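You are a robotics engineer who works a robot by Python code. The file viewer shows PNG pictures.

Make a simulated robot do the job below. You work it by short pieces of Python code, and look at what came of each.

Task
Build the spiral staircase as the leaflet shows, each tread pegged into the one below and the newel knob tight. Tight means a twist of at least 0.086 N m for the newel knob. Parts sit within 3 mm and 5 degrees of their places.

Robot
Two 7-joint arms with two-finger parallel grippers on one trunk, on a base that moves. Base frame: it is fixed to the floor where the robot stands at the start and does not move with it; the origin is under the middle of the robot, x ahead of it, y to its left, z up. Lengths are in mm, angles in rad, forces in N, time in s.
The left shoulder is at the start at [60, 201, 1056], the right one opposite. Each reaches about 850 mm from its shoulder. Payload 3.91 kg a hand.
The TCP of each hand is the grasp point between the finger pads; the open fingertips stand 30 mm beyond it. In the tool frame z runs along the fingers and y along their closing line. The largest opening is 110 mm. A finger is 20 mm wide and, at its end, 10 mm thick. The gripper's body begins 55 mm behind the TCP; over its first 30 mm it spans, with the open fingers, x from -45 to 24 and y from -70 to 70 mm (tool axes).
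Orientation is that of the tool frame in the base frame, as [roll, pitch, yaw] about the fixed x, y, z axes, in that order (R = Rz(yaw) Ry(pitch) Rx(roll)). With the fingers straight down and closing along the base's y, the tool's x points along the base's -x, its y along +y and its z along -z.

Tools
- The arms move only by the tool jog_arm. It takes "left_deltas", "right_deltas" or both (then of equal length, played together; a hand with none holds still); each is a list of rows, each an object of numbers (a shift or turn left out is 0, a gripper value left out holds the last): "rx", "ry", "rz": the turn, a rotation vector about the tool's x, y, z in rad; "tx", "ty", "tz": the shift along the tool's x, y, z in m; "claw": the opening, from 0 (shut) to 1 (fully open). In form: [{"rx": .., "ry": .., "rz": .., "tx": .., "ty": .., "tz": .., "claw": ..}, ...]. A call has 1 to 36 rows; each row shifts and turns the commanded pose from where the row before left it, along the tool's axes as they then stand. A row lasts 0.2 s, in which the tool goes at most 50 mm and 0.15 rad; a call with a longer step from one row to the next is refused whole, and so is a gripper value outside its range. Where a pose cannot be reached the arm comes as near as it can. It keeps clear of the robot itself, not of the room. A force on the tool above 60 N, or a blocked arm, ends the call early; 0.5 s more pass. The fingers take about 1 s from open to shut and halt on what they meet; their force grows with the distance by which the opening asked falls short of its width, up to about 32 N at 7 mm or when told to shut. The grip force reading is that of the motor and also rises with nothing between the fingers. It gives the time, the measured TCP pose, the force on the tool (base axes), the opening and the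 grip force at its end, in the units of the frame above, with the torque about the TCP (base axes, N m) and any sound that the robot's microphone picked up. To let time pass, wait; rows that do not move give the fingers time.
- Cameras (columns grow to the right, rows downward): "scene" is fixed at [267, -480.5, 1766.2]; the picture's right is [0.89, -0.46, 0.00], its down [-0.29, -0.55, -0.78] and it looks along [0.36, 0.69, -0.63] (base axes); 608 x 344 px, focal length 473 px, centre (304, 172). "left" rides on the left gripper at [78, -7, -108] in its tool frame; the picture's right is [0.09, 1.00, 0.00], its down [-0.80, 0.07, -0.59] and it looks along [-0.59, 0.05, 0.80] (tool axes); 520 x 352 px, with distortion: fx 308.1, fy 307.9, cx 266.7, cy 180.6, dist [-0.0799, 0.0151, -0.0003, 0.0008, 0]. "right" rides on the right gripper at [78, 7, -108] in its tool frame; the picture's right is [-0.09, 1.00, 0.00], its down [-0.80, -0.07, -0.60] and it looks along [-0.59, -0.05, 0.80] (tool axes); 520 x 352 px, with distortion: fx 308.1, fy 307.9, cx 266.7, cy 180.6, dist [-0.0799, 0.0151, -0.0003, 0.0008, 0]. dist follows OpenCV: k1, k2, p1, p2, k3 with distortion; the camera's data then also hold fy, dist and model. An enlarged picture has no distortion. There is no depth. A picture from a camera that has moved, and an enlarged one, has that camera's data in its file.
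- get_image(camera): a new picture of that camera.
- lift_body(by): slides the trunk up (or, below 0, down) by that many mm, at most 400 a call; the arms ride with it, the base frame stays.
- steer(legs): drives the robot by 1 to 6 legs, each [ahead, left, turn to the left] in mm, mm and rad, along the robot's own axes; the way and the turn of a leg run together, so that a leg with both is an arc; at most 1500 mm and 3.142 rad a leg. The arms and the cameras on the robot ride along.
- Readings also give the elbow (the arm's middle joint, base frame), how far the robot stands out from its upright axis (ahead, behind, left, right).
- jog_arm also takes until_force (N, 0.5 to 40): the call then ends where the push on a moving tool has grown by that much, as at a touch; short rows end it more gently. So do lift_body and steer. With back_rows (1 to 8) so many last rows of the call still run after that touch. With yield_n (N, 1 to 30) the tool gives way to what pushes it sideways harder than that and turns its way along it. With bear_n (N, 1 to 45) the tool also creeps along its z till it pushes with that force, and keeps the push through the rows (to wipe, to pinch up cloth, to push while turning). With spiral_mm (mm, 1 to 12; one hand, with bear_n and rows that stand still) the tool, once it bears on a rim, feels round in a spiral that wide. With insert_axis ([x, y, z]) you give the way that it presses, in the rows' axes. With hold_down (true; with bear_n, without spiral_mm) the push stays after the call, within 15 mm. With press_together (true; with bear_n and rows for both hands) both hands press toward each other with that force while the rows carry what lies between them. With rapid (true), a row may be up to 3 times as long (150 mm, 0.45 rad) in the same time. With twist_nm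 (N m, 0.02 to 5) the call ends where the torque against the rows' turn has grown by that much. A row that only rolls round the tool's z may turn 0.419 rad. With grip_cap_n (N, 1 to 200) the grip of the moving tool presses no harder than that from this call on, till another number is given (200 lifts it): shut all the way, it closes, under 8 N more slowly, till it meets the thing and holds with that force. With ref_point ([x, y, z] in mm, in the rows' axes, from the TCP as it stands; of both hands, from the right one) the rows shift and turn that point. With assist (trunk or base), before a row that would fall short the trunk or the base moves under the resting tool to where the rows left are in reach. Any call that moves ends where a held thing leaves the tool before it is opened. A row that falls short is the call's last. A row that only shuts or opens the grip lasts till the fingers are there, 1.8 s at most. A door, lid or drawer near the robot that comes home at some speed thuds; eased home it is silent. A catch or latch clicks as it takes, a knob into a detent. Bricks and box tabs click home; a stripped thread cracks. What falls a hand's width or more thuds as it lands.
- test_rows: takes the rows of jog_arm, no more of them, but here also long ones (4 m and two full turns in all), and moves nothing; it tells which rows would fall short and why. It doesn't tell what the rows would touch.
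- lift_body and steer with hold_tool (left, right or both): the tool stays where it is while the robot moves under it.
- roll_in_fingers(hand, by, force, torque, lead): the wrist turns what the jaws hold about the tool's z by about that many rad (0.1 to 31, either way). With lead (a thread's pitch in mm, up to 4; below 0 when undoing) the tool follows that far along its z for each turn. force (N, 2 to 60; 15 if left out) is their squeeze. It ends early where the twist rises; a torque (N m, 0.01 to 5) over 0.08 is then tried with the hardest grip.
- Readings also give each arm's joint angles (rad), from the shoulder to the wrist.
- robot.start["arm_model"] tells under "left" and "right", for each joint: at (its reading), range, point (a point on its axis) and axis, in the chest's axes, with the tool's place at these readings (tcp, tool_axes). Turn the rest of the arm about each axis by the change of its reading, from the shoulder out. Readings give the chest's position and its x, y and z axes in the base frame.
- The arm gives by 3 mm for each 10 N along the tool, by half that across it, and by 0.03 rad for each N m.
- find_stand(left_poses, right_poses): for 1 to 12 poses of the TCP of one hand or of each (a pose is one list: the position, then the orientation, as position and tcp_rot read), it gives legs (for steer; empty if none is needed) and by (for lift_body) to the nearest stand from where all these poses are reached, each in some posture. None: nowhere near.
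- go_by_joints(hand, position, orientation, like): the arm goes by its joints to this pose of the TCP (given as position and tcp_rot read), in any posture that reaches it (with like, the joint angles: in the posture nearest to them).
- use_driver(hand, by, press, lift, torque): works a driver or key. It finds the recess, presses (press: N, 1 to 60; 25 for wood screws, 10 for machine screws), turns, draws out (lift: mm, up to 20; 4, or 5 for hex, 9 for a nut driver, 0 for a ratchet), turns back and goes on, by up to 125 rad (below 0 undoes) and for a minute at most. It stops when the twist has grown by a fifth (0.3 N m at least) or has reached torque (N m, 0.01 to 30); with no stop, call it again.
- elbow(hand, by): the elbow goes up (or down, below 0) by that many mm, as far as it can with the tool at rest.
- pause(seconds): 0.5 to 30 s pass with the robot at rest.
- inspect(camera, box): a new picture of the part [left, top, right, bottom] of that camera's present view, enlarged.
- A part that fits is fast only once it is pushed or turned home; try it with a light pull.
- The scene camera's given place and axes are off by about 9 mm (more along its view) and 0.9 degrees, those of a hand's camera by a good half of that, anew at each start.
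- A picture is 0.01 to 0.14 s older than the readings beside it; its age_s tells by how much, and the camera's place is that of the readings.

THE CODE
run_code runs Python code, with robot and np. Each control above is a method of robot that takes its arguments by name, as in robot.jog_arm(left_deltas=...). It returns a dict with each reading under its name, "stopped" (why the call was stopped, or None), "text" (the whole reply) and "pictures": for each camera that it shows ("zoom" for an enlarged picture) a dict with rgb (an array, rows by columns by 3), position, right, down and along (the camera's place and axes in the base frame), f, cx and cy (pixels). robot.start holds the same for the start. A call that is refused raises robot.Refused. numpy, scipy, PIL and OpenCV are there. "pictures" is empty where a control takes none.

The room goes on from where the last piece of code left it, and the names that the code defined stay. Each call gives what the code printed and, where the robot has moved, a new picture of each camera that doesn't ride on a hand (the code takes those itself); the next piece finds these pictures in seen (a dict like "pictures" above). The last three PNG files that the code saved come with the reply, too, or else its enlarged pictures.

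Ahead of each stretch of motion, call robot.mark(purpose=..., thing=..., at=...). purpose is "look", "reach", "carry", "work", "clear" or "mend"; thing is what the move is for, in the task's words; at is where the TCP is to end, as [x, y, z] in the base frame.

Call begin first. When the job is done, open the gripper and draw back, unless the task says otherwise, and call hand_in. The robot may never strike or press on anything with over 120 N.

Request:
begin()

```text
The code runs in /workdir/runs/start0.
clock: 0.0
left_position: [419.5, 434.1, 1098.4]
left_tcp_rot: [-3.141, -0.001, -3.14]
left_wrist_force: [-0.1, -1.0, -0.1]
left_torque: [-0.01, -0.01, 0.03]
left_grip_width: 110.0
left_grasp_force: 0.1
left_joint angles: [0.286, 0.204, -0.084, 1.422, -0.314, 1.393, -0.33]
left_elbow: [125.3, 331.2, 1360.2]
right_position: [372.1, 62.5, 1139.4]
right_tcp_rot: [-3.14, 0.001, -3.14]
right_wrist_force: [0.1, 0.0, 0.3]
right_torque: [-0.02, -0.01, -0.01]
right_grip_width: 110.1
right_grasp_force: 0.0
right_joint angles: [-0.78, 0.536, 0.091, 1.393, -0.272, 1.491, 0.925]
right_elbow: [182.7, -187.5, 1371.3]
trunk travel left (down, up): [-500.0, 90.0]
robot x, y, heading: [-1.6, -4.1, 0.003]
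stands out: [466.0, 287.0, 504.0, 298.0]
chest position: [1.4, 0.0, 1055.6]
chest axes: [[1.0, 0.0, -0.0015], [0.0, 1.0, -0.0011], [0.0015, 0.0011, 1.0]]
at 0 s; pictures: scene
```

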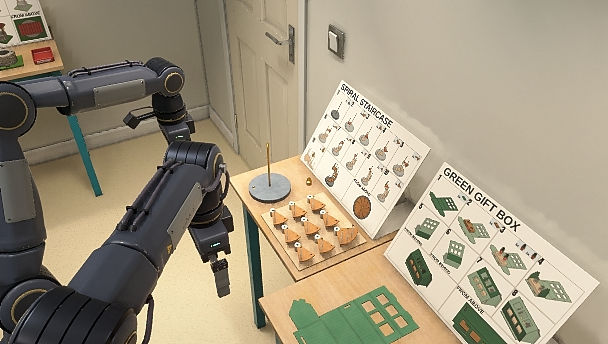

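```python
from PIL import Image
import cv2
print(robot.start.keys())
for k,v in robot.start.items():
    if k not in('pictures','text'): print(k,v)
def save(p,name):
    Image.fromarray(np.asarray(p['rgb']).astype(np.uint8)).save(name)
r=robot.inspect(camera='scene',box=[295,75,435,245]); save(r['pictures']['zoom'],'a.png'); print(r['text'])
z=r['pictures']['zoom']; print({k:(v if k!='rgb' else v.shape) for k,v in z.items()})
r=robot.inspect(camera='scene',box=[240,135,380,285]); save(r['pictures']['zoom'],'b.png')
```

```text
dict_keys(['stopped', 'text', 'clock', 'left_position', 'left_tcp_rot', 'left_wrist_force', 'left_torque', 'left_grip_width', 'left_grasp_force', 'left_joint angles', 'left_elbow', 'right_position', 'right_tcp_rot', 'right_wrist_force', 'right_torque', 'right_grip_width', 'right_grasp_force', 'right_joint angles', 'right_elbow', 'trunk travel left (down, up)', 'robot x, y, heading', 'stands out', 'chest position', 'chest axes', 'pictures', 'arm_model'])
stopped None
clock 0.0
left_position [419.5, 434.1, 1098.4]
left_tcp_rot [-3.141, -0.001, -3.14]
left_wrist_force [-0.1, -1.0, -0.1]
left_torque [-0.01, -0.01, 0.03]
left_grip_width 110.0
left_grasp_force 0.1
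left_joint angles [0.286, 0.204, -0.084, 1.422, -0.314, 1.393, -0.33]
left_elbow [125.3, 331.2, 1360.2]
right_position [372.1, 62.5, 1139.4]
right_tcp_rot [-3.14, 0.001, -3.14]
right_wrist_force [0.1, 0.0, 0.3]
right_torque [-0.02, -0.01, -0.01]
right_grip_width 110.1
right_grasp_force 0.0
right_joint angles [-0.78, 0.536, 0.091, 1.393, -0.272, 1.491, 0.925]
right_elbow [182.7, -187.5, 1371.3]
trunk travel left (down, up) [-500.0, 90.0]
robot x, y, heading [-1.6, -4.1, 0.003]
stands out [466.0, 287.0, 504.0, 298.0]
chest position [1.4, 0.0, 1055.6]
chest axes [[1.0, 0.0, -0.0015], [0.0, 1.0, -0.0011], [0.0015, 0.0011, 1.0]]
arm_model {'left': {'at': [0.28711, 0.20473, -0.08308, 1.42279, -0.31398, 1.39277, -0.33022], 'range': [[-2.25147, 2.25147], [-1.46608, 2.05949], [-2.56563, 2.56563], [0.03491, 2.6529], [-2.86234, 2.86234], [-2.00713, 2.00713], [-3.00197, 3.00197]], 'point': [[58.6, 145.2, -150.7], [58.4, 200.3, 0.5], [78.0, 239.7, 91.9], [123.8, 331.7, 305.0], [216.8, 363.6, 287.6], [414.4, 431.4, 250.6], [414.6, 431.5, 180.6]], 'axis': [[-0.0014, 0.3419, 0.9398], [-0.2826, 0.9013, -0.3283], [-0.1936, -0.3888, -0.9008], [-0.3597, 0.8823, -0.3036], [-0.9314, -0.3197, 0.1744], [-0.3245, 0.9459, 0.0006], [-0.0024, -0.0014, 1.0]], 'slides': [False, False, False, False, False, False, False], 'tcp': [414.9, 431.7, 45.6], 'tool_axes': [[-1.0, -0.0003, -0.0024], [-0.0003, 1.0, 0.0014], [0.0024, 0.0014, -1.0]]}, 'right': {'at': [-0.77946, 0.53651, 0.09111, 1.3919, -0.27227, 1.48999, 0.9245], 'range': [[-2.25147, 2.25147], [-1.46608, 2.05949], [-2.56563, 2.56563], [0.03491, 2.6529], [-2.86234, 2.86234], [-2.00713, 2.00713], [-3.00197, 3.00197]], 'point': [[58.6, -147.2, -151.0], [58.4, -202.5, 0.1], [95.1, -198.3, 94.5], [180.8, -188.4, 314.8], [240.8, -109.0, 307.0], [368.3,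 59.7, 290.4], [368.5, 59.8, 220.4]], 'axis': [[0.0014, 0.3439, -0.939], [-0.7032, 0.668, 0.2436], [0.3621, 0.0417, 0.9312], [-0.756, 0.5976, 0.2672], [0.6011, 0.7954, -0.0783], [-0.7979, 0.6029, -0.0009], [0.0022, 0.0014, -1.0]], 'slides': [False, False, False, False, False, False, False], 'tcp': [368.8, 60.0, 85.4], 'tool_axes': [[-1.0, 0.0007, -0.0022], [0.0007, 1.0, 0.0014], [0.0022, 0.0014, -1.0]]}}
2.02 times; it has an f, cx and cy of its own
{'position': array([ 267. , -480.5, 1766.2]), 'right': array([ 0.8861, -0.4634,  0.    ]), 'down': array([-0.2901, -0.5547, -0.7798]), 'along': array([ 0.3614,  0.691 , -0.626 ]), 'f': 956.3, 'cx': 180.6, 'cy': 196.3, 'age_s': 0.023, 'rgb': (344, 608, 3)}
at 0 s; pictures: a.png, b.png
```

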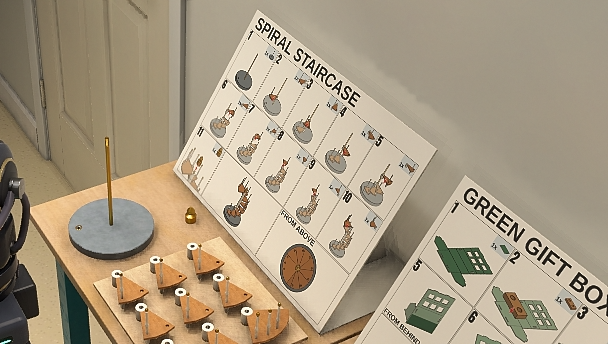

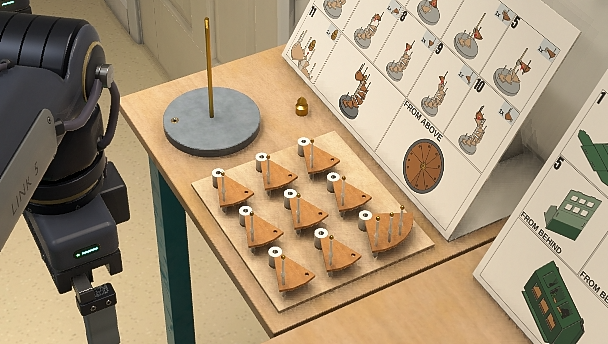

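```python
def zoom(cam,box,name):
    r=robot.inspect(camera=cam,box=box); z=r['pictures']['zoom']; save(z,name); print(r['text']); return z
z1=zoom('scene',[315,80,405,131],'a.png')
z2=zoom('scene',[335,115,436,172],'b.png')
z3=zoom('scene',[296,120,397,177],'c.png')
```

```text
6.74 times; it has an f, cx and cy of its own
6.02 times; it has an f, cx and cy of its own
6.02 times; it has an f, cx and cy of its own
at 0 s; pictures: a.png, b.png, c.png
```

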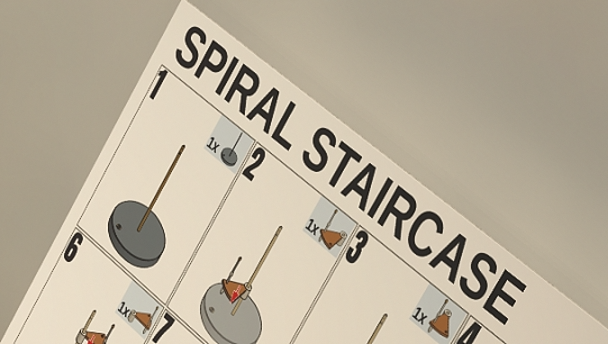

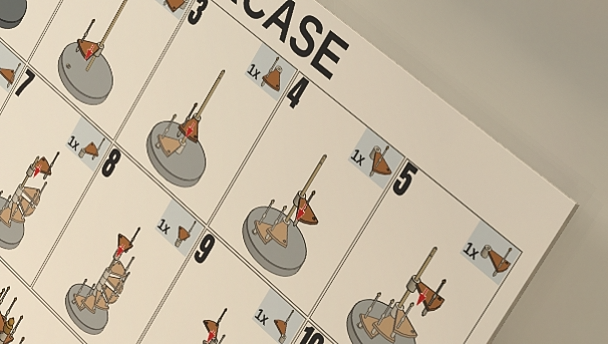

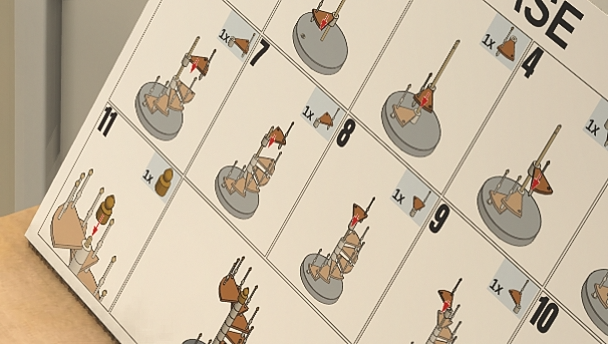

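```python
z4=zoom('scene',[310,165,411,222],'a.png')
z5=zoom('scene',[258,192,372,278],'b.png')
z6=zoom('scene',[230,138,331,205],'c.png')
```

```text
6.02 times; it has an f, cx and cy of its own
4.00 times; it has an f, cx and cy of its own
5.13 times; it has an f, cx and cy of its own
at 0 s; pictures: a.png, b.png, c.png
```

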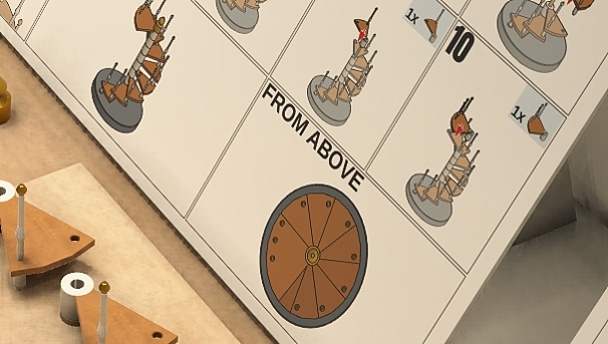

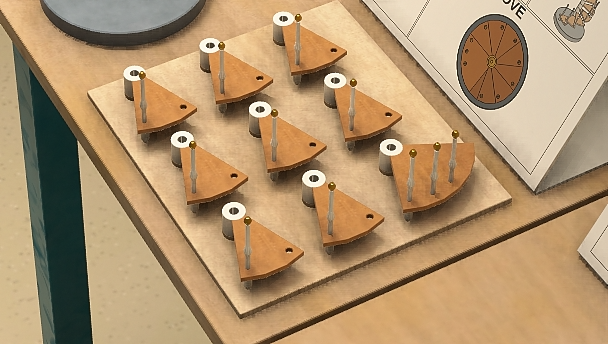

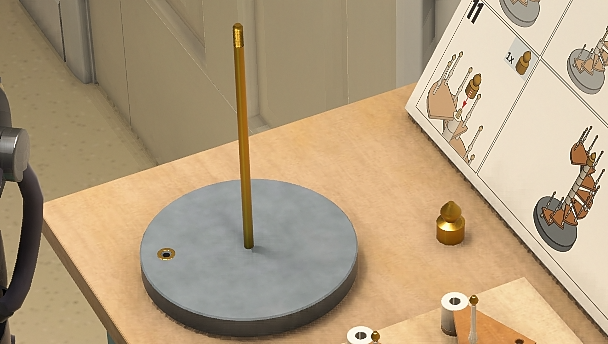

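```python
L=robot.get_image(camera='left'); print(L['text']); pl=L['pictures']['left']; save(pl,'a.png')
R=robot.get_image(camera='right'); pr=R['pictures']['right']; save(pr,'b.png')
print({k:(v if k!='rgb' else v.shape) for k,v in pr.items()})
print({k:(v if k!='rgb' else v.shape) for k,v in robot.start['pictures']['scene'].items()})
```

```text
taken
{'position': array([ 294.1,   70.1, 1248.3]), 'right': array([ 8.880e-02,  9.961e-01, -4.000e-04]), 'down': array([ 0.8009, -0.0712,  0.5945]), 'along': array([ 0.5921, -0.0532, -0.8041]), 'f': 308.1, 'cx': 266.7, 'cy': 180.6, 'fy': 307.9, 'dist': array([-0.0799,  0.0151, -0.0003,  0.0008,  0.    ]), 'model': 'radial', 'age_s': 0.042, 'rgb': (352, 520, 3)}
{'position': array([ 267. , -480.5, 1766.2]), 'right': array([ 0.8861, -0.4634,  0.    ]), 'down': array([-0.2901, -0.5547, -0.7798]), 'along': array([ 0.3614,  0.691 , -0.626 ]), 'f': 472.6, 'cx': 304.0, 'cy': 172.0, 'age_s': 0.023, 'rgb': (344, 608, 3)}
at 0 s; pictures: a.png, b.png
```

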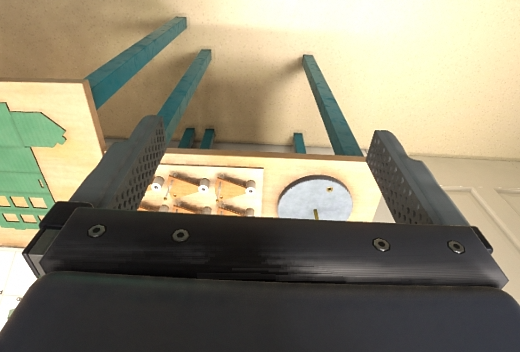

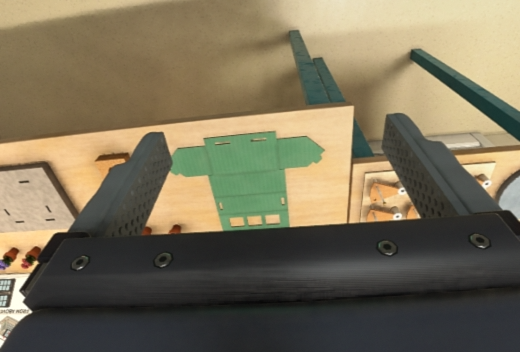

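```python
zl1=zoom('left',[265,150,375,225],'a.png')
zl2=zoom('left',[135,145,275,225],'b.png')
zr1=zoom('right',[350,140,520,230],'c.png')
for z in (zl1,zl2): print({k:(v if k!='rgb' else v.shape) for k,v in z.items()})
```

```text
4.65 times; it has an f, cx and cy of its own
3.65 times; it has an f, cx and cy of its own
2.84 times; it has an f, cx and cy of its own
{'position': array([ 340.3,  426.6, 1206.2]), 'right': array([-8.770e-02,  9.962e-01, -8.000e-04]), 'down': array([0.8006, 0.0709, 0.5949]), 'along': array([ 0.5927,  0.0515, -0.8038]), 'f': 1434.2, 'cx': 9.0, 'cy': 143.9, 'age_s': 0.037, 'rgb': (353, 520, 3)}
{'position': array([ 340.3,  426.6, 1206.2]), 'right': array([-8.770e-02,  9.962e-01, -8.000e-04]), 'down': array([0.8006, 0.0709, 0.5949]), 'along': array([ 0.5927,  0.0515, -0.8038]), 'f': 1125.2, 'cx': 489.5, 'cy': 160.1, 'age_s': 0.037, 'rgb': (353, 520, 3)}
at 0 s; pictures: a.png, b.png, c.png
```

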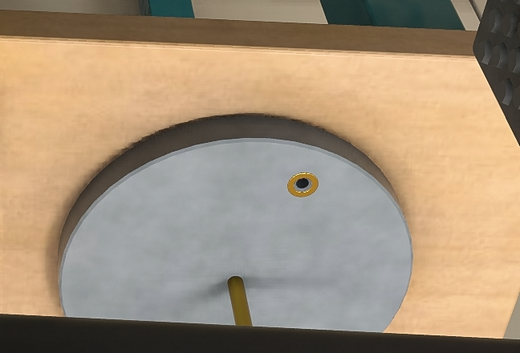

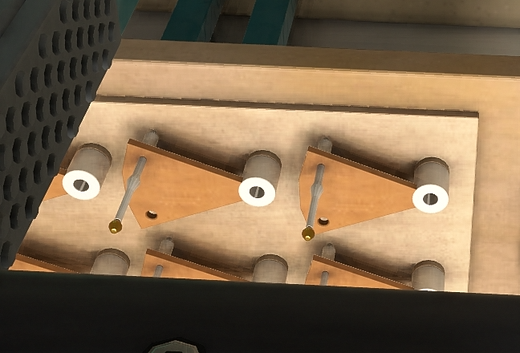

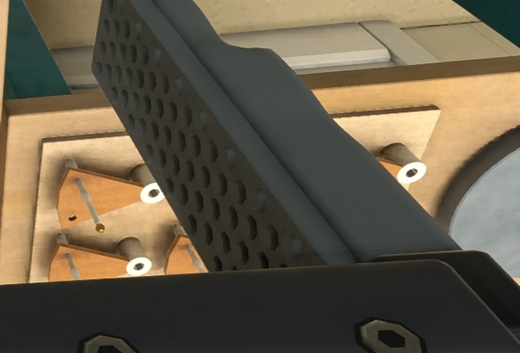

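```python
def ray(p,u,v):
    if 'dist' in p:
        K=np.array([[p['f'],0,p['cx']],[0,p['fy'],p['cy']],[0,0,1]])
        x,y=cv2.undistortPoints(np.array([[[u,v]]],float),K,np.array(p['dist']))[0,0]
    else:
        x=(u-p['cx'])/p['f']; y=(v-p['cy'])/p['f']
    d=x*np.array(p['right'])+y*np.array(p['down'])+np.array(p['along'])
    return np.array(p['position'],float),d/np.linalg.norm(d)
def tri(*obs):
    A=np.zeros((3,3));b=np.zeros(3);rs=[ray(*o) for o in obs]
    for o,d in rs:
        M=np.eye(3)-np.outer(d,d);A+=M;b+=M@o
    X=np.linalg.solve(A,b)
    return X,[float(np.linalg.norm(np.cross(X-o,d))) for o,d in rs]
def onz(p,u,v,z):
    o,d=ray(p,u,v);return o+d*(z-o[2])/d[2]
def proj(p,X):
    X=np.atleast_2d(X)-np.array(p['position'])
    c=np.stack([X@p['right'],X@p['down'],X@p['along']],1)
    x=c[:,0]/c[:,2];y=c[:,1]/c[:,2]
    if 'dist' in p:
        k1,k2,p1,p2,k3=p['dist'];r2=x*x+y*y;g=1+k1*r2+k2*r2*r2
        x,y=x*g+2*p1*x*y+p2*(r2+2*x*x),y*g+p1*(r2+2*y*y)+2*p2*x*y
        return np.stack([p['f']*x+p['cx'],p['fy']*y+p['cy']],1)
    return np.stack([p['f']*x+p['cx'],p['f']*y+p['cy']],1)
np.set_printoptions(precision=2,suppress=True,linewidth=150)
print('pole foot',tri((z6,249,247),(zl1,235,280)))
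print('socket',tri((z6,166,254),(zl1,303,184)))
print('hub00',tri((z5,134,73),(zl2,431,198),(zr1,411,173)))
print('hub00',tri((zl2,431,198),(zr1,411,173)))
print('hub10',tri((z5,182,139),(zl2,257,191)))
print('hub20',tri((z5,234,210),(zl2,81,185),(zr1,153,193)))
print('hub20',tri((zl2,81,185),(zr1,153,193)))
print('ball00',tri((z5,142,75),(zl2,308,234)))
print('ball10',tri((z5,193,145),(zl2,115,226)))
print('hole00',tri((z5,183,106),(zl2,323,221)))
print('hole10',tri((z5,234,178),(zl2,151,214)))
print('traycorner',tri((z5,88,91),(zl2,478,117)))
```

```text
pole foot (array([679.81, 538.9 , 826.14]), [5.271315212145635, 5.271315212145599])
socket (array([632.23, 552.71, 829.36]), [5.1896581472178, 5.189658147217746])
hub00 (array([640.26, 428.16, 835.1 ]), [4.849909282974112, 3.47192471866525, 2.543154417009225])
hub00 (array([641.  , 427.55, 831.15]), [1.5467230861730803, 1.5467230861729333])
hub10 (array([641.85, 355.51, 836.06]), [3.283402766051243, 3.2834027660512324])
hub20 (array([645.35, 280.33, 833.24]), [4.432803171148998, 1.556359813211197, 3.667116659925282])
hub20 (array([647.62, 278.93, 827.98]), [0.023823954966812815, 0.023823954966791704])
ball00 (array([626.16, 382.76, 879.9 ]), [3.528687539845321, 3.5286875398453694])
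ball10 (array([628.96, 309.24, 878.6 ]), [2.8676879640974398, 2.867687964097581])
hole00 (array([655.93, 383.31, 836.49]), [3.6936805089224127, 3.693680508922507])
hole10 (array([658.93, 309.21, 833.81]), [2.191361311022742, 2.191361311022474])
traycorner (array([609.43, 445.93, 818.02]), [4.0871526959868065, 4.087152695986976])
at 0 s; pictures: none, as the robot has not moved
```

```python
za=zoom('scene',[305,215,370,255],'a.png')
zb=zoom('scene',[275,235,340,275],'b.png')
zc=zoom('left',[205,172,265,214],'c.png')
```

```text
8.60 times; it has an f, cx and cy of its own
8.60 times; it has an f, cx and cy of its own
8.38 times; it has an f, cx and cy of its own
at 0 s; pictures: a.png, b.png, c.png
```

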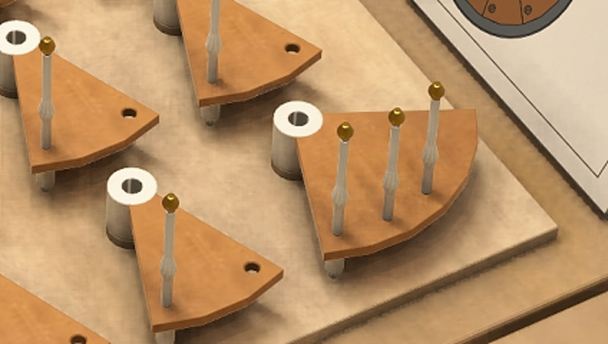

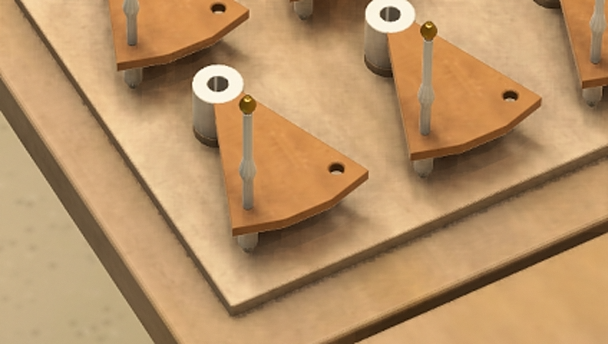

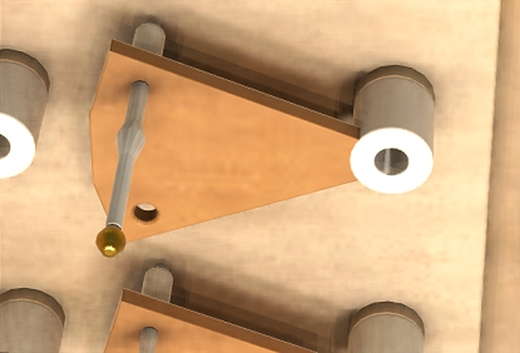

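```python
sc=robot.start['pictures']['scene']
zg=zoom('scene',[165,190,265,305],'a.png')
zh=zoom('scene',[115,70,215,150],'b.png')
zi=zoom('scene',[0,0,608,344],'c.png')
for n,(u,v) in dict(wallfloor1=(210,117),wallfloor2=(243,160),wallfloor3=(20,168),leg1=(99,196),leg2=(259,327)).items(): print(n,onz(sc,u,v,0))
for n,(u,v) in dict(tabc=(231,178),tab2=(297,281),leafL=(300,160),leafR=(373,240)).items(): print(n,onz(sc,u,v,812))
o,d=ray(z6,238,26); F=onz(z6,249,247,826); t=((F[:2]-o[:2])@d[:2])/(d[:2]@d[:2]); print('pole',F,o+t*d)
print('knob',onz(z6,450,238,812))
```

```text
2.99 times; it has an f, cx and cy of its own
4.30 times; it has an f, cx and cy of its own
1.00 times; it has an f, cx and cy of its own
wallfloor1 [ 989.37 2316.8     0.  ]
wallfloor2 [1008.19 1748.07    0.  ]
wallfloor3 [-213.84 2297.31    0.  ]
leg1 [ 166.97 1811.74    0.  ]
leg2 [631.32 627.58   0.  ]
tabc [598.39 653.22 812.  ]
tab2 [600.16 194.35 812.  ]
leafL [835.66 635.53 812.  ]
leafR [847.42 222.07 812.  ]
pole [684.89 544.75 826.  ] [685.99 544.3  987.13]
knob [802.96 511.04 812.  ]
at 0 s; pictures: a.png, b.png, c.png
```

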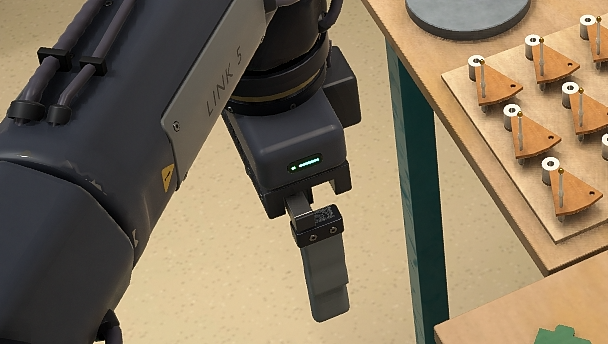

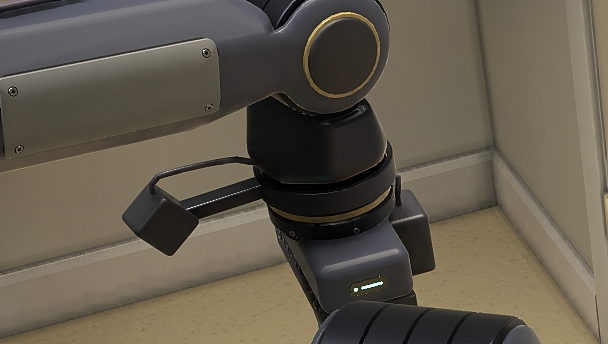

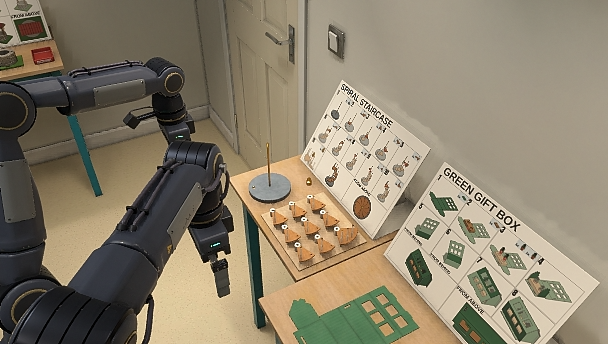

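```python
# leaflet corners in the scene picture: TL,TR,BR,BL
cs=np.array([[342.3,79.5],[431.3,148.8],[373.3,239.5],[300.3,159.2]],np.float32)
W,H=1800,1200
Hm=cv2.getPerspectiveTransform(np.array([[0,0],[W,0],[W,H],[0,H]],np.float32),cs)
uu,vv=np.meshgrid(np.arange(W),np.arange(H)); P=cv2.perspectiveTransform(np.stack([uu,vv],-1).astype(np.float32),Hm)
out=np.zeros((H,W,3),np.uint8)
for x0 in (295,345):
  for y0 in (75,120,165,200):
    z=robot.inspect(camera='scene',box=[x0,y0,x0+96,y0+54])['pictures']['zoom']
    mx=(P[...,0]-sc['cx'])/sc['f']*z['f']+z['cx']; my=(P[...,1]-sc['cy'])/sc['f']*z['f']+z['cy']
    m=(mx>2)&(mx<605)&(my>2)&(my<341)
    w=cv2.remap(np.asarray(z['rgb']).astype(np.uint8),mx.astype(np.float32),my.astype(np.float32),cv2.INTER_CUBIC)
    out[m]=w[m]
Image.fromarray(out).save('a.png')
```

```text
at 0 s; pictures: a.png
```

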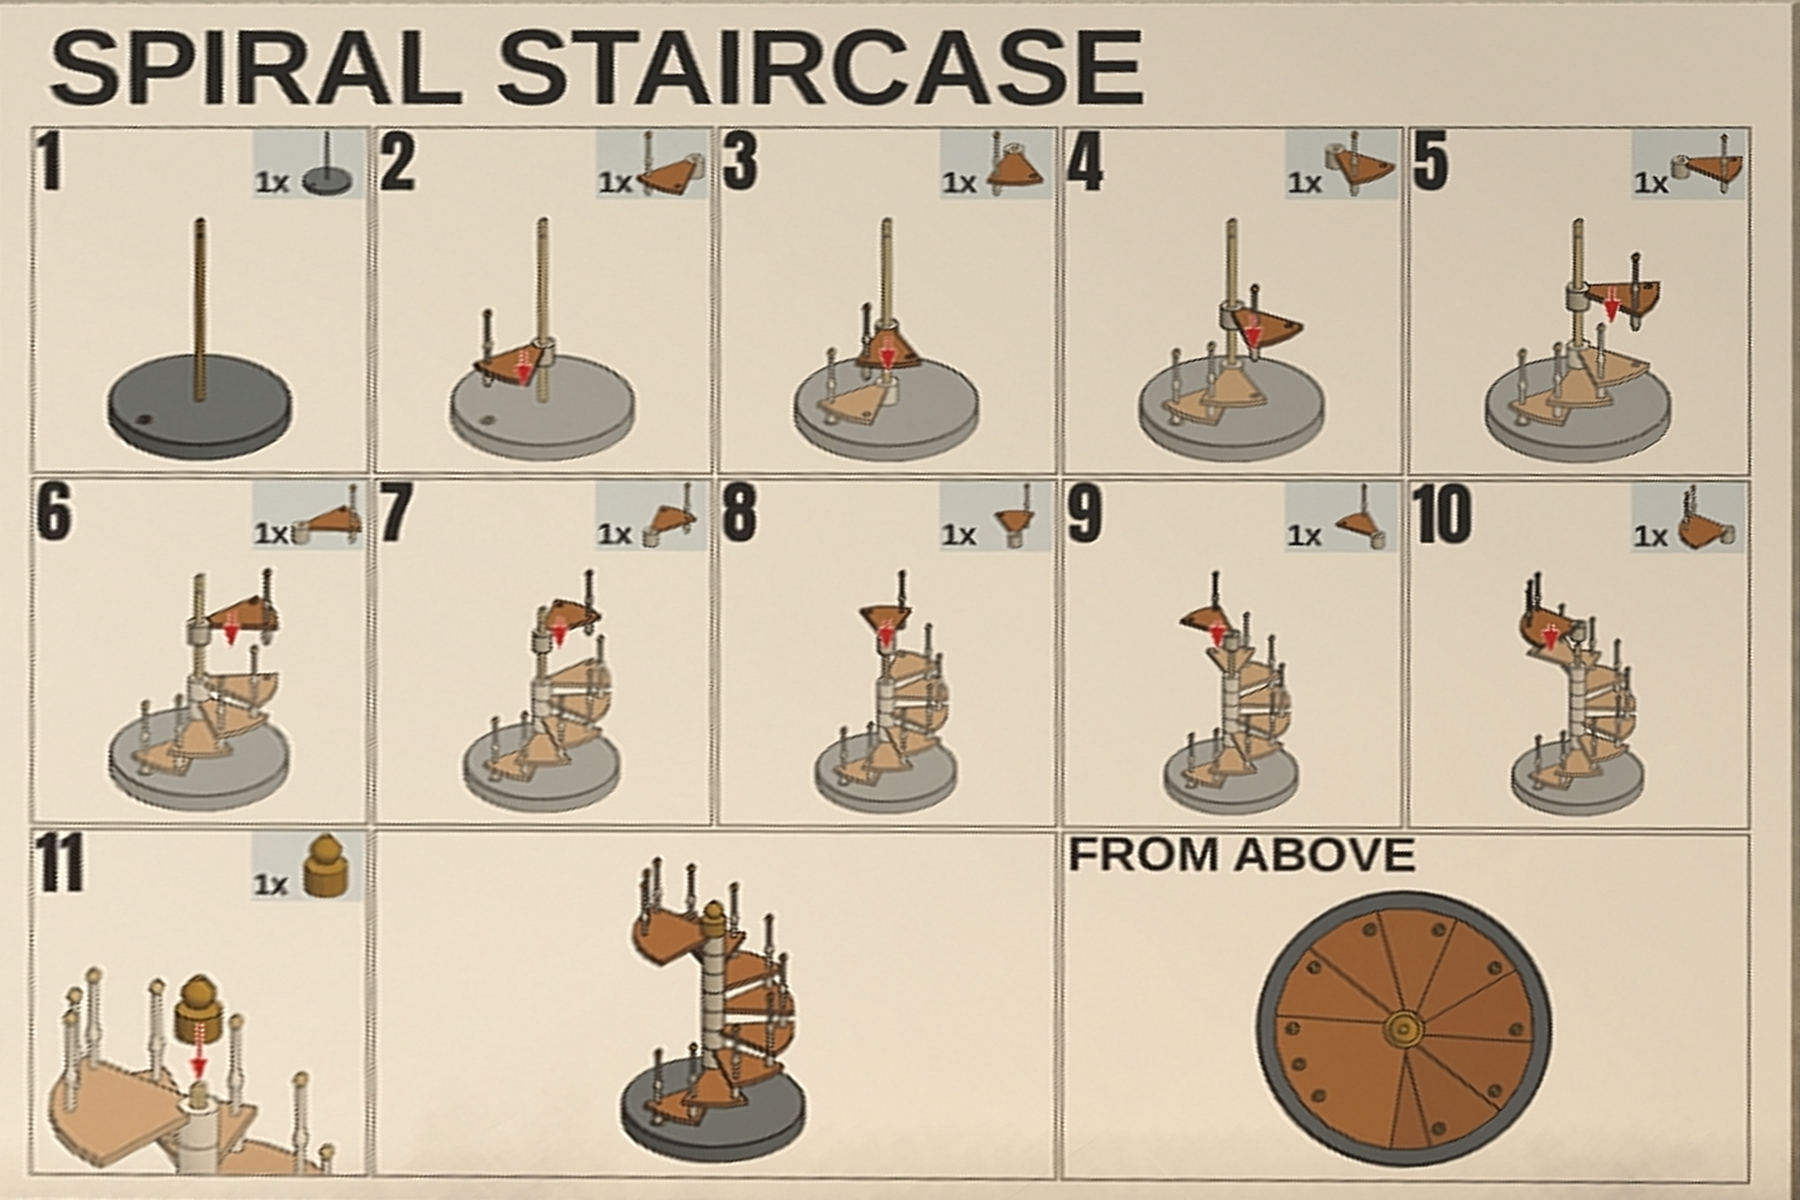

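```python
from scipy.spatial.transform import Rotation as Rot, Slerp
def Rm(rpy): return Rot.from_euler('xyz',rpy).as_matrix()
def Rdown(psi):
    a=np.radians(psi); x=np.array([np.cos(a),np.sin(a),0]); z=np.array([0,0,-1.]); return np.stack([x,np.cross(z,x),z],1)
def rows_from(p0,R0,poses,claws=None):
    rows=[];p=np.array(p0,float);R=R0
    for i,(q,Q) in enumerate(poses):
        t=R.T@(np.array(q)-p)/1000; r=Rot.from_matrix(R.T@Q).as_rotvec()
        row=dict(tx=t[0],ty=t[1],tz=t[2],rx=r[0],ry=r[1],rz=r[2]); row={k:float(v) for k,v in row.items()}
        if claws is not None and claws[i] is not None: row['claw']=float(claws[i])
        rows.append(row);p=np.array(q,float);R=Q
    return rows
s=robot.start
p0=np.array(s['right_position']);R0=Rm(s['right_tcp_rot'])
pole=np.array([682,541.])
def u2(a): return np.array([np.cos(np.radians(a)),np.sin(np.radians(a))])
for off in ([210,740],[210,680]):
  off=np.array(off+[0.])
  for name,seq in dict(
    t0=[([626,383,950],123),([626,383,880],123),([626,383,1060],123),([*(pole+50*u2(164)),1060],34),([*(pole+50*u2(164)),890],34)],
    t7=[([740,310,950],123),([740,310,880],123),([740,310,1060],200),([*(pole+50*u2(56)),1060],286),([*(pole+50*u2(56)),1000],286)],
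    t8=[([745,235,950],172),([745,235,880],172),([745,235,1060],90),([*(pole+50*u2(101)),1060],11),([*(pole+50*u2(101)),1010],11)]).items():
    rows=rows_from(p0,R0,[(np.array(q)-off,Rdown(a)) for q,a in seq])
    try: print(off,name,robot.test_rows(right_deltas=rows)['text'])
    except robot.Refused as e: print('ref',e)
```

```text
[210. 740.   0.] t0 every row is in reach
[210. 740.   0.] t7 every row is in reach
[210. 740.   0.] t8 every row is in reach
[210. 680.   0.] t0 every row is in reach
[210. 680.   0.] t7 every row is in reach
[210. 680.   0.] t8 every row is in reach
at 0 s; pictures: scene
```

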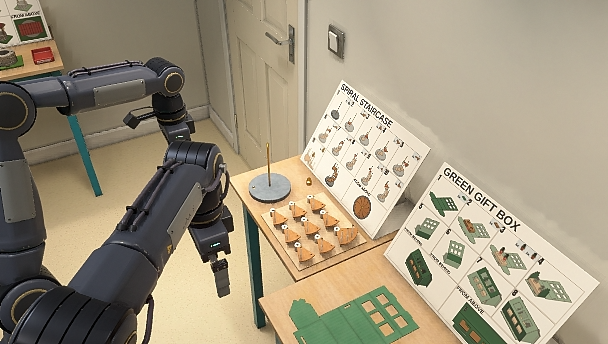

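```python
def mosaic(cam,box,scale=6,n=1):
    """undistorted high-res picture of a box of the camera's view, as one pinhole picture"""
    base=robot.get_image(camera=cam)['pictures'][cam]
    Hh,Ww=base['rgb'].shape[:2]; tw,th=int(Ww/scale),int(Hh/scale)
    x0,y0,x1,y1=box
    xs=np.linspace(x0,max(x0,x1-tw),int(np.ceil(max(0,x1-x0-tw)/(tw*0.8)))+1); ys=np.linspace(y0,max(y0,y1-th),int(np.ceil(max(0,y1-y0-th)/(th*0.8)))+1)
    F=base['f']*scale
    def nrm(u,v):
        o,d=ray(base,u,v); return d@base['right']/(d@base['along']),d@base['down']/(d@base['along'])
    a=np.array([nrm(u,v) for u in (x0,x1) for v in (y0,y1)]); lo=a.min(0);hi=a.max(0)
    w,h=((hi-lo)*F).astype(int); cx,cy=-lo*F
    acc=np.zeros((h,w,3));wt=np.zeros((h,w))
    for x in xs:
      for y in ys:
        bx=[int(min(max(x,0),Ww-tw)),int(min(max(y,0),Hh-th))]; bx+=[bx[0]+tw,bx[1]+th]
        for _ in range(n):
          z=robot.inspect(camera=cam,box=bx)['pictures']['zoom']; im=np.asarray(z['rgb']).astype(np.float32)
          k=F/z['f']; M=np.array([[k,0,cx-k*z['cx']+0.5*(k-1)],[0,k,cy-k*z['cy']+0.5*(k-1)]])
          hh,ww=im.shape[:2]; m=np.minimum.outer(np.minimum(np.arange(hh),np.arange(hh)[::-1]),np.minimum(np.arange(ww),np.arange(ww)[::-1])).clip(0,20).astype(np.float32)
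          mm=cv2.warpAffine(m,M,(w,h)); acc+=cv2.warpAffine(im,M,(w,h),flags=cv2.INTER_CUBIC,borderMode=cv2.BORDER_REPLICATE)*mm[...,None]; wt+=mm
    out=dict(rgb=(acc/np.maximum(wt,1e-6)[...,None]).clip(0,255).astype(np.uint8),f=F,cx=cx,cy=cy,cam=cam)
    for k in ('position','right','down','along'): out[k]=np.array(z[k],float)
    return out
S0=mosaic('scene',[240,135,380,280],n=2); save(S0,'a.png'); print(S0['rgb'].shape,S0['cx'],S0['cy'])
L0=mosaic('left',[140,160,365,222],n=1); save(L0,'b.png')
robot.mark(purpose='reach',thing='first tread',at=[582,782,1139])
r=robot.steer(legs=[[210,720,0]]); print(r['text'])
save(robot.get_image(camera='right')['pictures']['right'],'c.png')
```

```text
(869, 839, 3) 383.9085685948507 221.9548624199628
clock: 3.9
left_position: [637.7, 1135.6, 1099.0]
left_tcp_rot: [-3.14, -0.001, 3.127]
left_wrist_force: [-0.2, -0.1, -0.1]
left_torque: [0.0, -0.02, 0.01]
left_grip_width: 110.0
left_grasp_force: 0.1
left_joint angles: [0.284, 0.202, -0.082, 1.424, -0.314, 1.395, -0.328]
left_elbow: [343.6, 1038.1, 1362.3]
right_position: [586.7, 765.6, 1139.1]
right_tcp_rot: [-3.139, -0.003, 3.124]
right_wrist_force: [0.3, 0.4, 0.5]
right_torque: [-0.01, -0.02, 0.0]
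right_grip_width: 110.1
right_grasp_force: 0.3
right_joint angles: [-0.778, 0.534, 0.091, 1.395, -0.272, 1.491, 0.923]
right_elbow: [393.8, 518.4, 1371.3]
trunk travel left (down, up): [-500.0, 90.0]
robot x, y, heading: [214.7, 710.2, -0.019]
stands out: [466.0, 287.0, 504.0, 297.0]
chest position: [214.7, 711.4, 1055.0]
chest axes: [[0.9999, -0.016, -0.0016], [0.016, 0.9999, -0.0019], [0.0017, 0.0019, 1.0]]
at 4 s; pictures: scene, a.png, b.png, c.png
```

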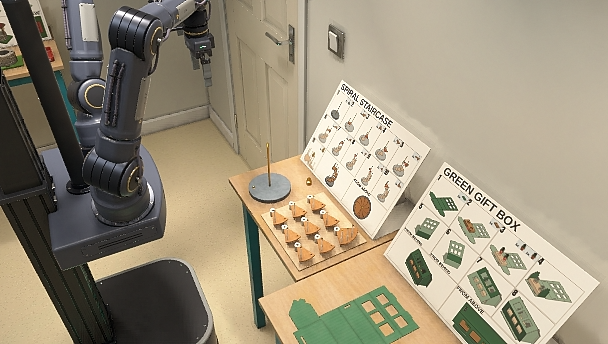

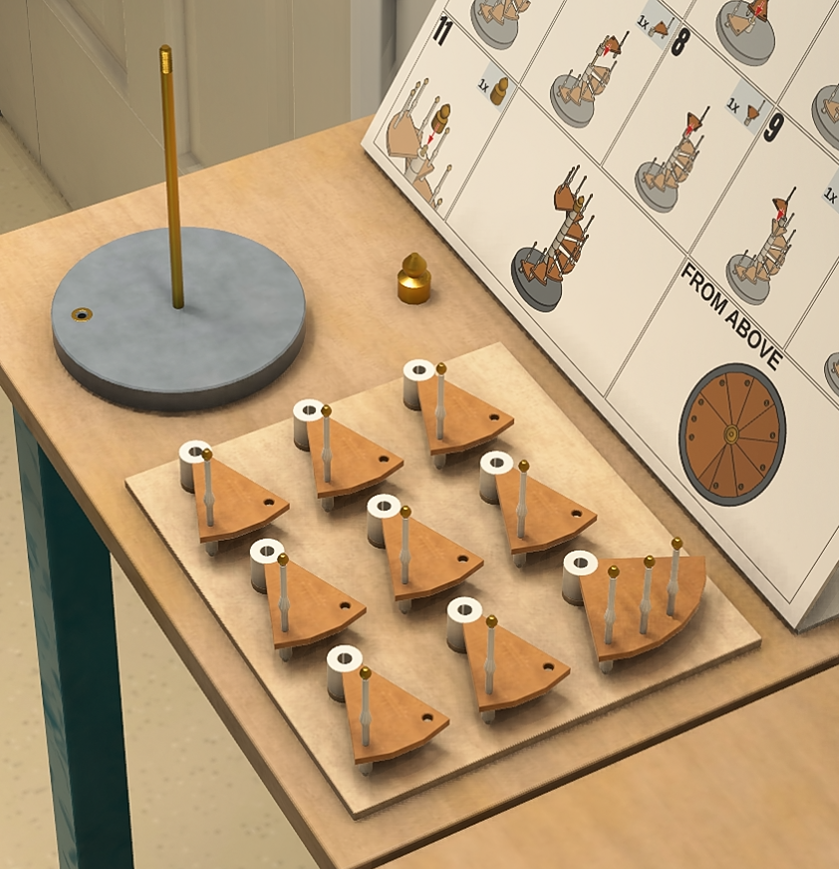

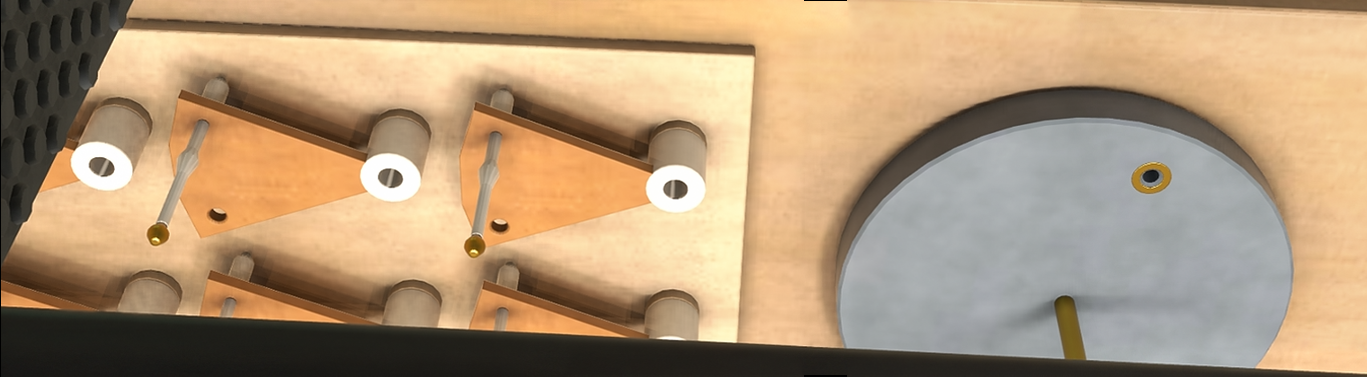

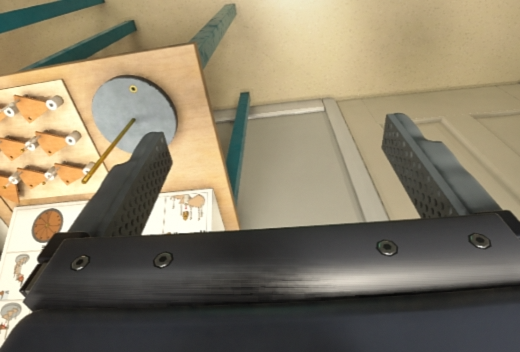

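```python
last=r
V1=mosaic('right',[0,65,185,200]); V1['tcp']=(np.array(r['right_position']),Rm(r['right_tcp_rot'])); save(V1,'a.png'); print(V1['rgb'].shape,V1['position'],V1['right'],V1['along'])
print(r['right_position'],r['right_tcp_rot'],type(r['right_position']))
g=robot.get_image(camera='right'); print(g.keys()); print(repr(g['pictures']['right']['position'].tolist()),g['pictures']['right']['along'].tolist())
```

```text
(867, 1223, 3) [ 509.6  773.2 1248.5] [ 0.1   0.99 -0.  ] [ 0.59 -0.06 -0.81]
[586.7, 765.6, 1139.1] [-3.139, -0.003, 3.124] <class 'list'>
dict_keys(['stopped', 'text', 'taken', 'pictures'])
[509.6, 773.2, 1248.5] [0.5899, -0.0638, -0.805]
at 4 s; pictures: a.png
```

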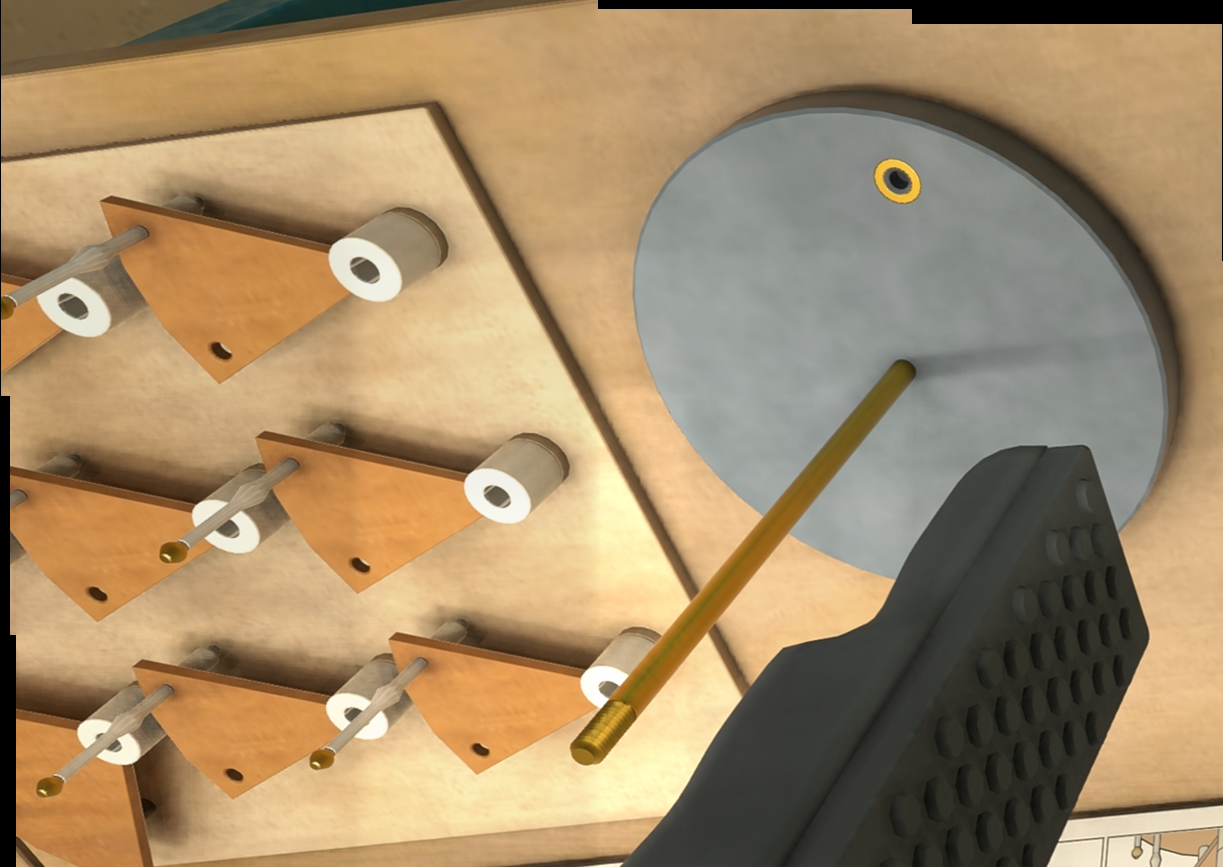

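```python
cmd={'right':[np.array(last['right_position'],float),Rm(last['right_tcp_rot'])],'left':[np.array(last['left_position'],float),Rm(last['left_tcp_rot'])]}
claw_now={'right':1.0,'left':1.0}
LOG=[]
def psi_of(R): return np.degrees(np.arctan2(R[1,0],R[0,0]))%360
def report(r,hand='right'):
    p=np.array(r[hand+'_position']);R=Rm(r[hand+'_tcp_rot'])
    print('t',r['clock'],'stop',r['stopped'],'| pos',p,'psi %.2f'%psi_of(R),'zax',R[:2,2]*1000,'| meas-cmd',p-cmd[hand][0],np.degrees(Rot.from_matrix(R@cmd[hand][1].T).as_rotvec()),
      '| F',r[hand+'_wrist_force'],'T',r[hand+'_torque'],'w',r[hand+'_grip_width'],'g',r[hand+'_grasp_force'],'j7',r[hand+'_joint angles'][6])
    known=('clock','left_','right_','trunk','robot x','stands','chest')
    for l in r['text'].split('\n'):
        if not l.startswith(known): print('   >>',l)
def send(poses,claws=None,hand='right',**kw):
    global last
    rows=rows_from(cmd[hand][0],cmd[hand][1],poses,claws)
    r=robot.jog_arm(**{hand+'_deltas':rows},**kw); last=r
    cmd[hand]=[np.array(poses[-1][0],float),poses[-1][1]]
    if claws is not None:
        c=[c for c in claws if c is not None]
        if c: claw_now[hand]=c[-1]
    LOG.append((hand,cmd[hand][0].copy(),cmd[hand][1].copy(),r)); report(r,hand); return r
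def plan(way,hand='right',vmax=42,wmax=0.14,blend=25,acc=14,vend=6):
    """way: list of (xyz, psi deg (unwrapped), claw or None); rounded corners, eased speed. psi starts at psi_now"""
    P=[np.r_[cmd[hand][0],psi_now[hand],claw_now[hand]]]
    for q,a,c in way: P.append(np.r_[q,a,P[-1][4] if c is None else c])
    P=np.array(P); k=vmax/np.degrees(wmax)
    def dist(a,b): return max(np.linalg.norm(a[:3]-b[:3]),abs(a[3]-b[3])*k,1e-6)
    pts=[P[0]]
    for i in range(1,len(P)-1):
        b=blend[i-1] if np.ndim(blend) else blend
        A=P[i]+(P[i-1]-P[i])*min(0.5,b/dist(P[i-1],P[i])); B=P[i]+(P[i+1]-P[i])*min(0.5,b/dist(P[i+1],P[i]))
        for t in np.linspace(0,1,15): pts.append((1-t)**2*A+2*t*(1-t)*P[i]+t*t*B)
    pts.append(P[-1]); pts=np.array(pts); s=np.r_[0,np.cumsum([dist(a,b) for a,b in zip(pts[:-1],pts[1:])])]
    n=1
    while True:
        i=np.arange(n); v=np.minimum(vmax,np.minimum(acc*(i+0.7),vend+acc*0.8*(n-1-i)))
        if v.sum()>=s[-1]: break
        n+=1
    ss=np.cumsum(v)/v.sum()*s[-1]
    return np.stack([np.interp(ss,s,pts[:,j]) for j in range(5)],1)
psi_now={'right':psi_of(cmd['right'][1]),'left':psi_of(cmd['left'][1])}
def go(way,hand='right',jog={},dry=False,**kw):
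    Q=plan(way,hand,**kw)
    if dry: print(Q); return Q
    useclaw=any(c is not None for _,_,c in way)
    for i0 in range(0,len(Q),36):
        q=Q[i0:i0+36]
        r=send([(x[:3],Rdown(x[3])) for x in q],[min(1,max(0,x[4])) for x in q] if useclaw else None,hand,**jog); psi_now[hand]=q[-1,3]
        if r['stopped']: break
    return r
def view(box,cam='right',n=1,scale=6):
    V=mosaic(cam,box,scale=scale,n=n)
    if cam!='scene': V['tcp']=(np.array(last[cam+'_position']),Rm(last[cam+'_tcp_rot'])); V['cmd']=(cmd[cam][0].copy(),cmd[cam][1].copy()); V['w']=last[cam+'_grip_width']
    return V
V1f=view([120,100,450,240],scale=4)   # open fingers, for the camera's mount
robot.mark(purpose='reach',thing='first tread',at=[627,383,945])
r=go([([612,520,1075],152,0.24)])
save(robot.get_image(camera='right')['pictures']['right'],'a.png'); save(V1f,'b.png')
```

```text
t 7.2 stop None | pos [ 610.4  518.4 1075.7] psi 151.89 zax [-1.01  2.35] | meas-cmd [-1.6 -1.6  0.7] [ 0.13  0.06 -0.11] | F [1.1, -0.2, -0.5] T [0.01, 0.02, 0.0] w 26.8 g 0.1 j7 0.836
   >> right joints allow a turn about the tool's z of: [2.269, -3.84]
at 7 s; pictures: scene, a.png, b.png
```

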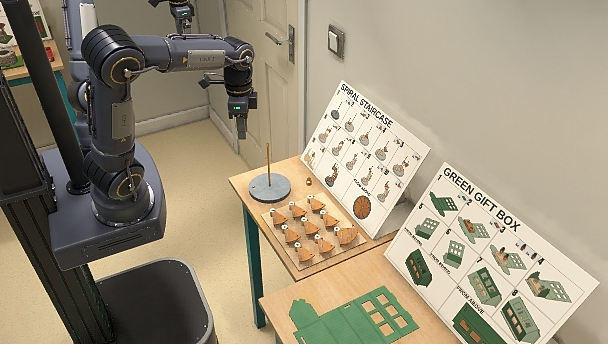

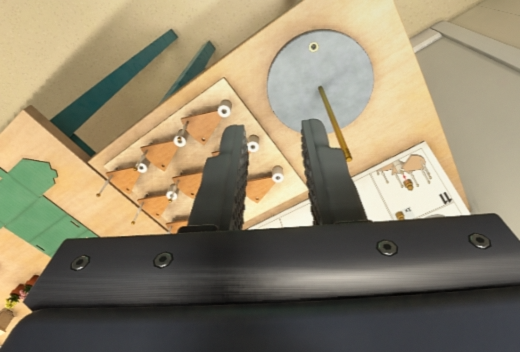

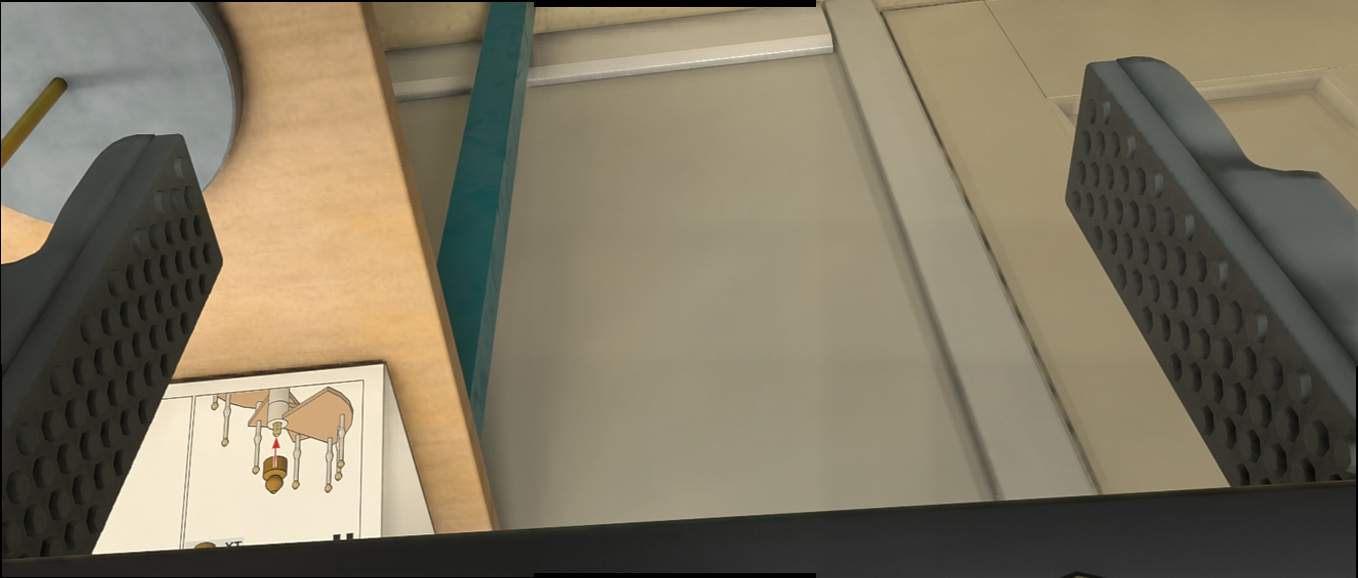

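```python
V2=view([90,20,385,235]); save(V2,'a.png')
r=go([([628,384,945],123,None)])
V3=view([60,0,500,235],scale=5); save(V3,'b.png')
```

```text
t 9.2 stop None | pos [627.5 382.3 946.2] psi 122.96 zax [ 0.05 -1.16] | meas-cmd [-0.5 -1.7  1.2] [-0.07 -0.   -0.04] | F [0.2, 0.9, 0.1] T [0.01, -0.02, 0.03] w 26.8 g 0.0 j7 0.892
   >> right joints allow a turn about the tool's z of: [3.316, -4.189]
at 9 s; pictures: scene, a.png
```

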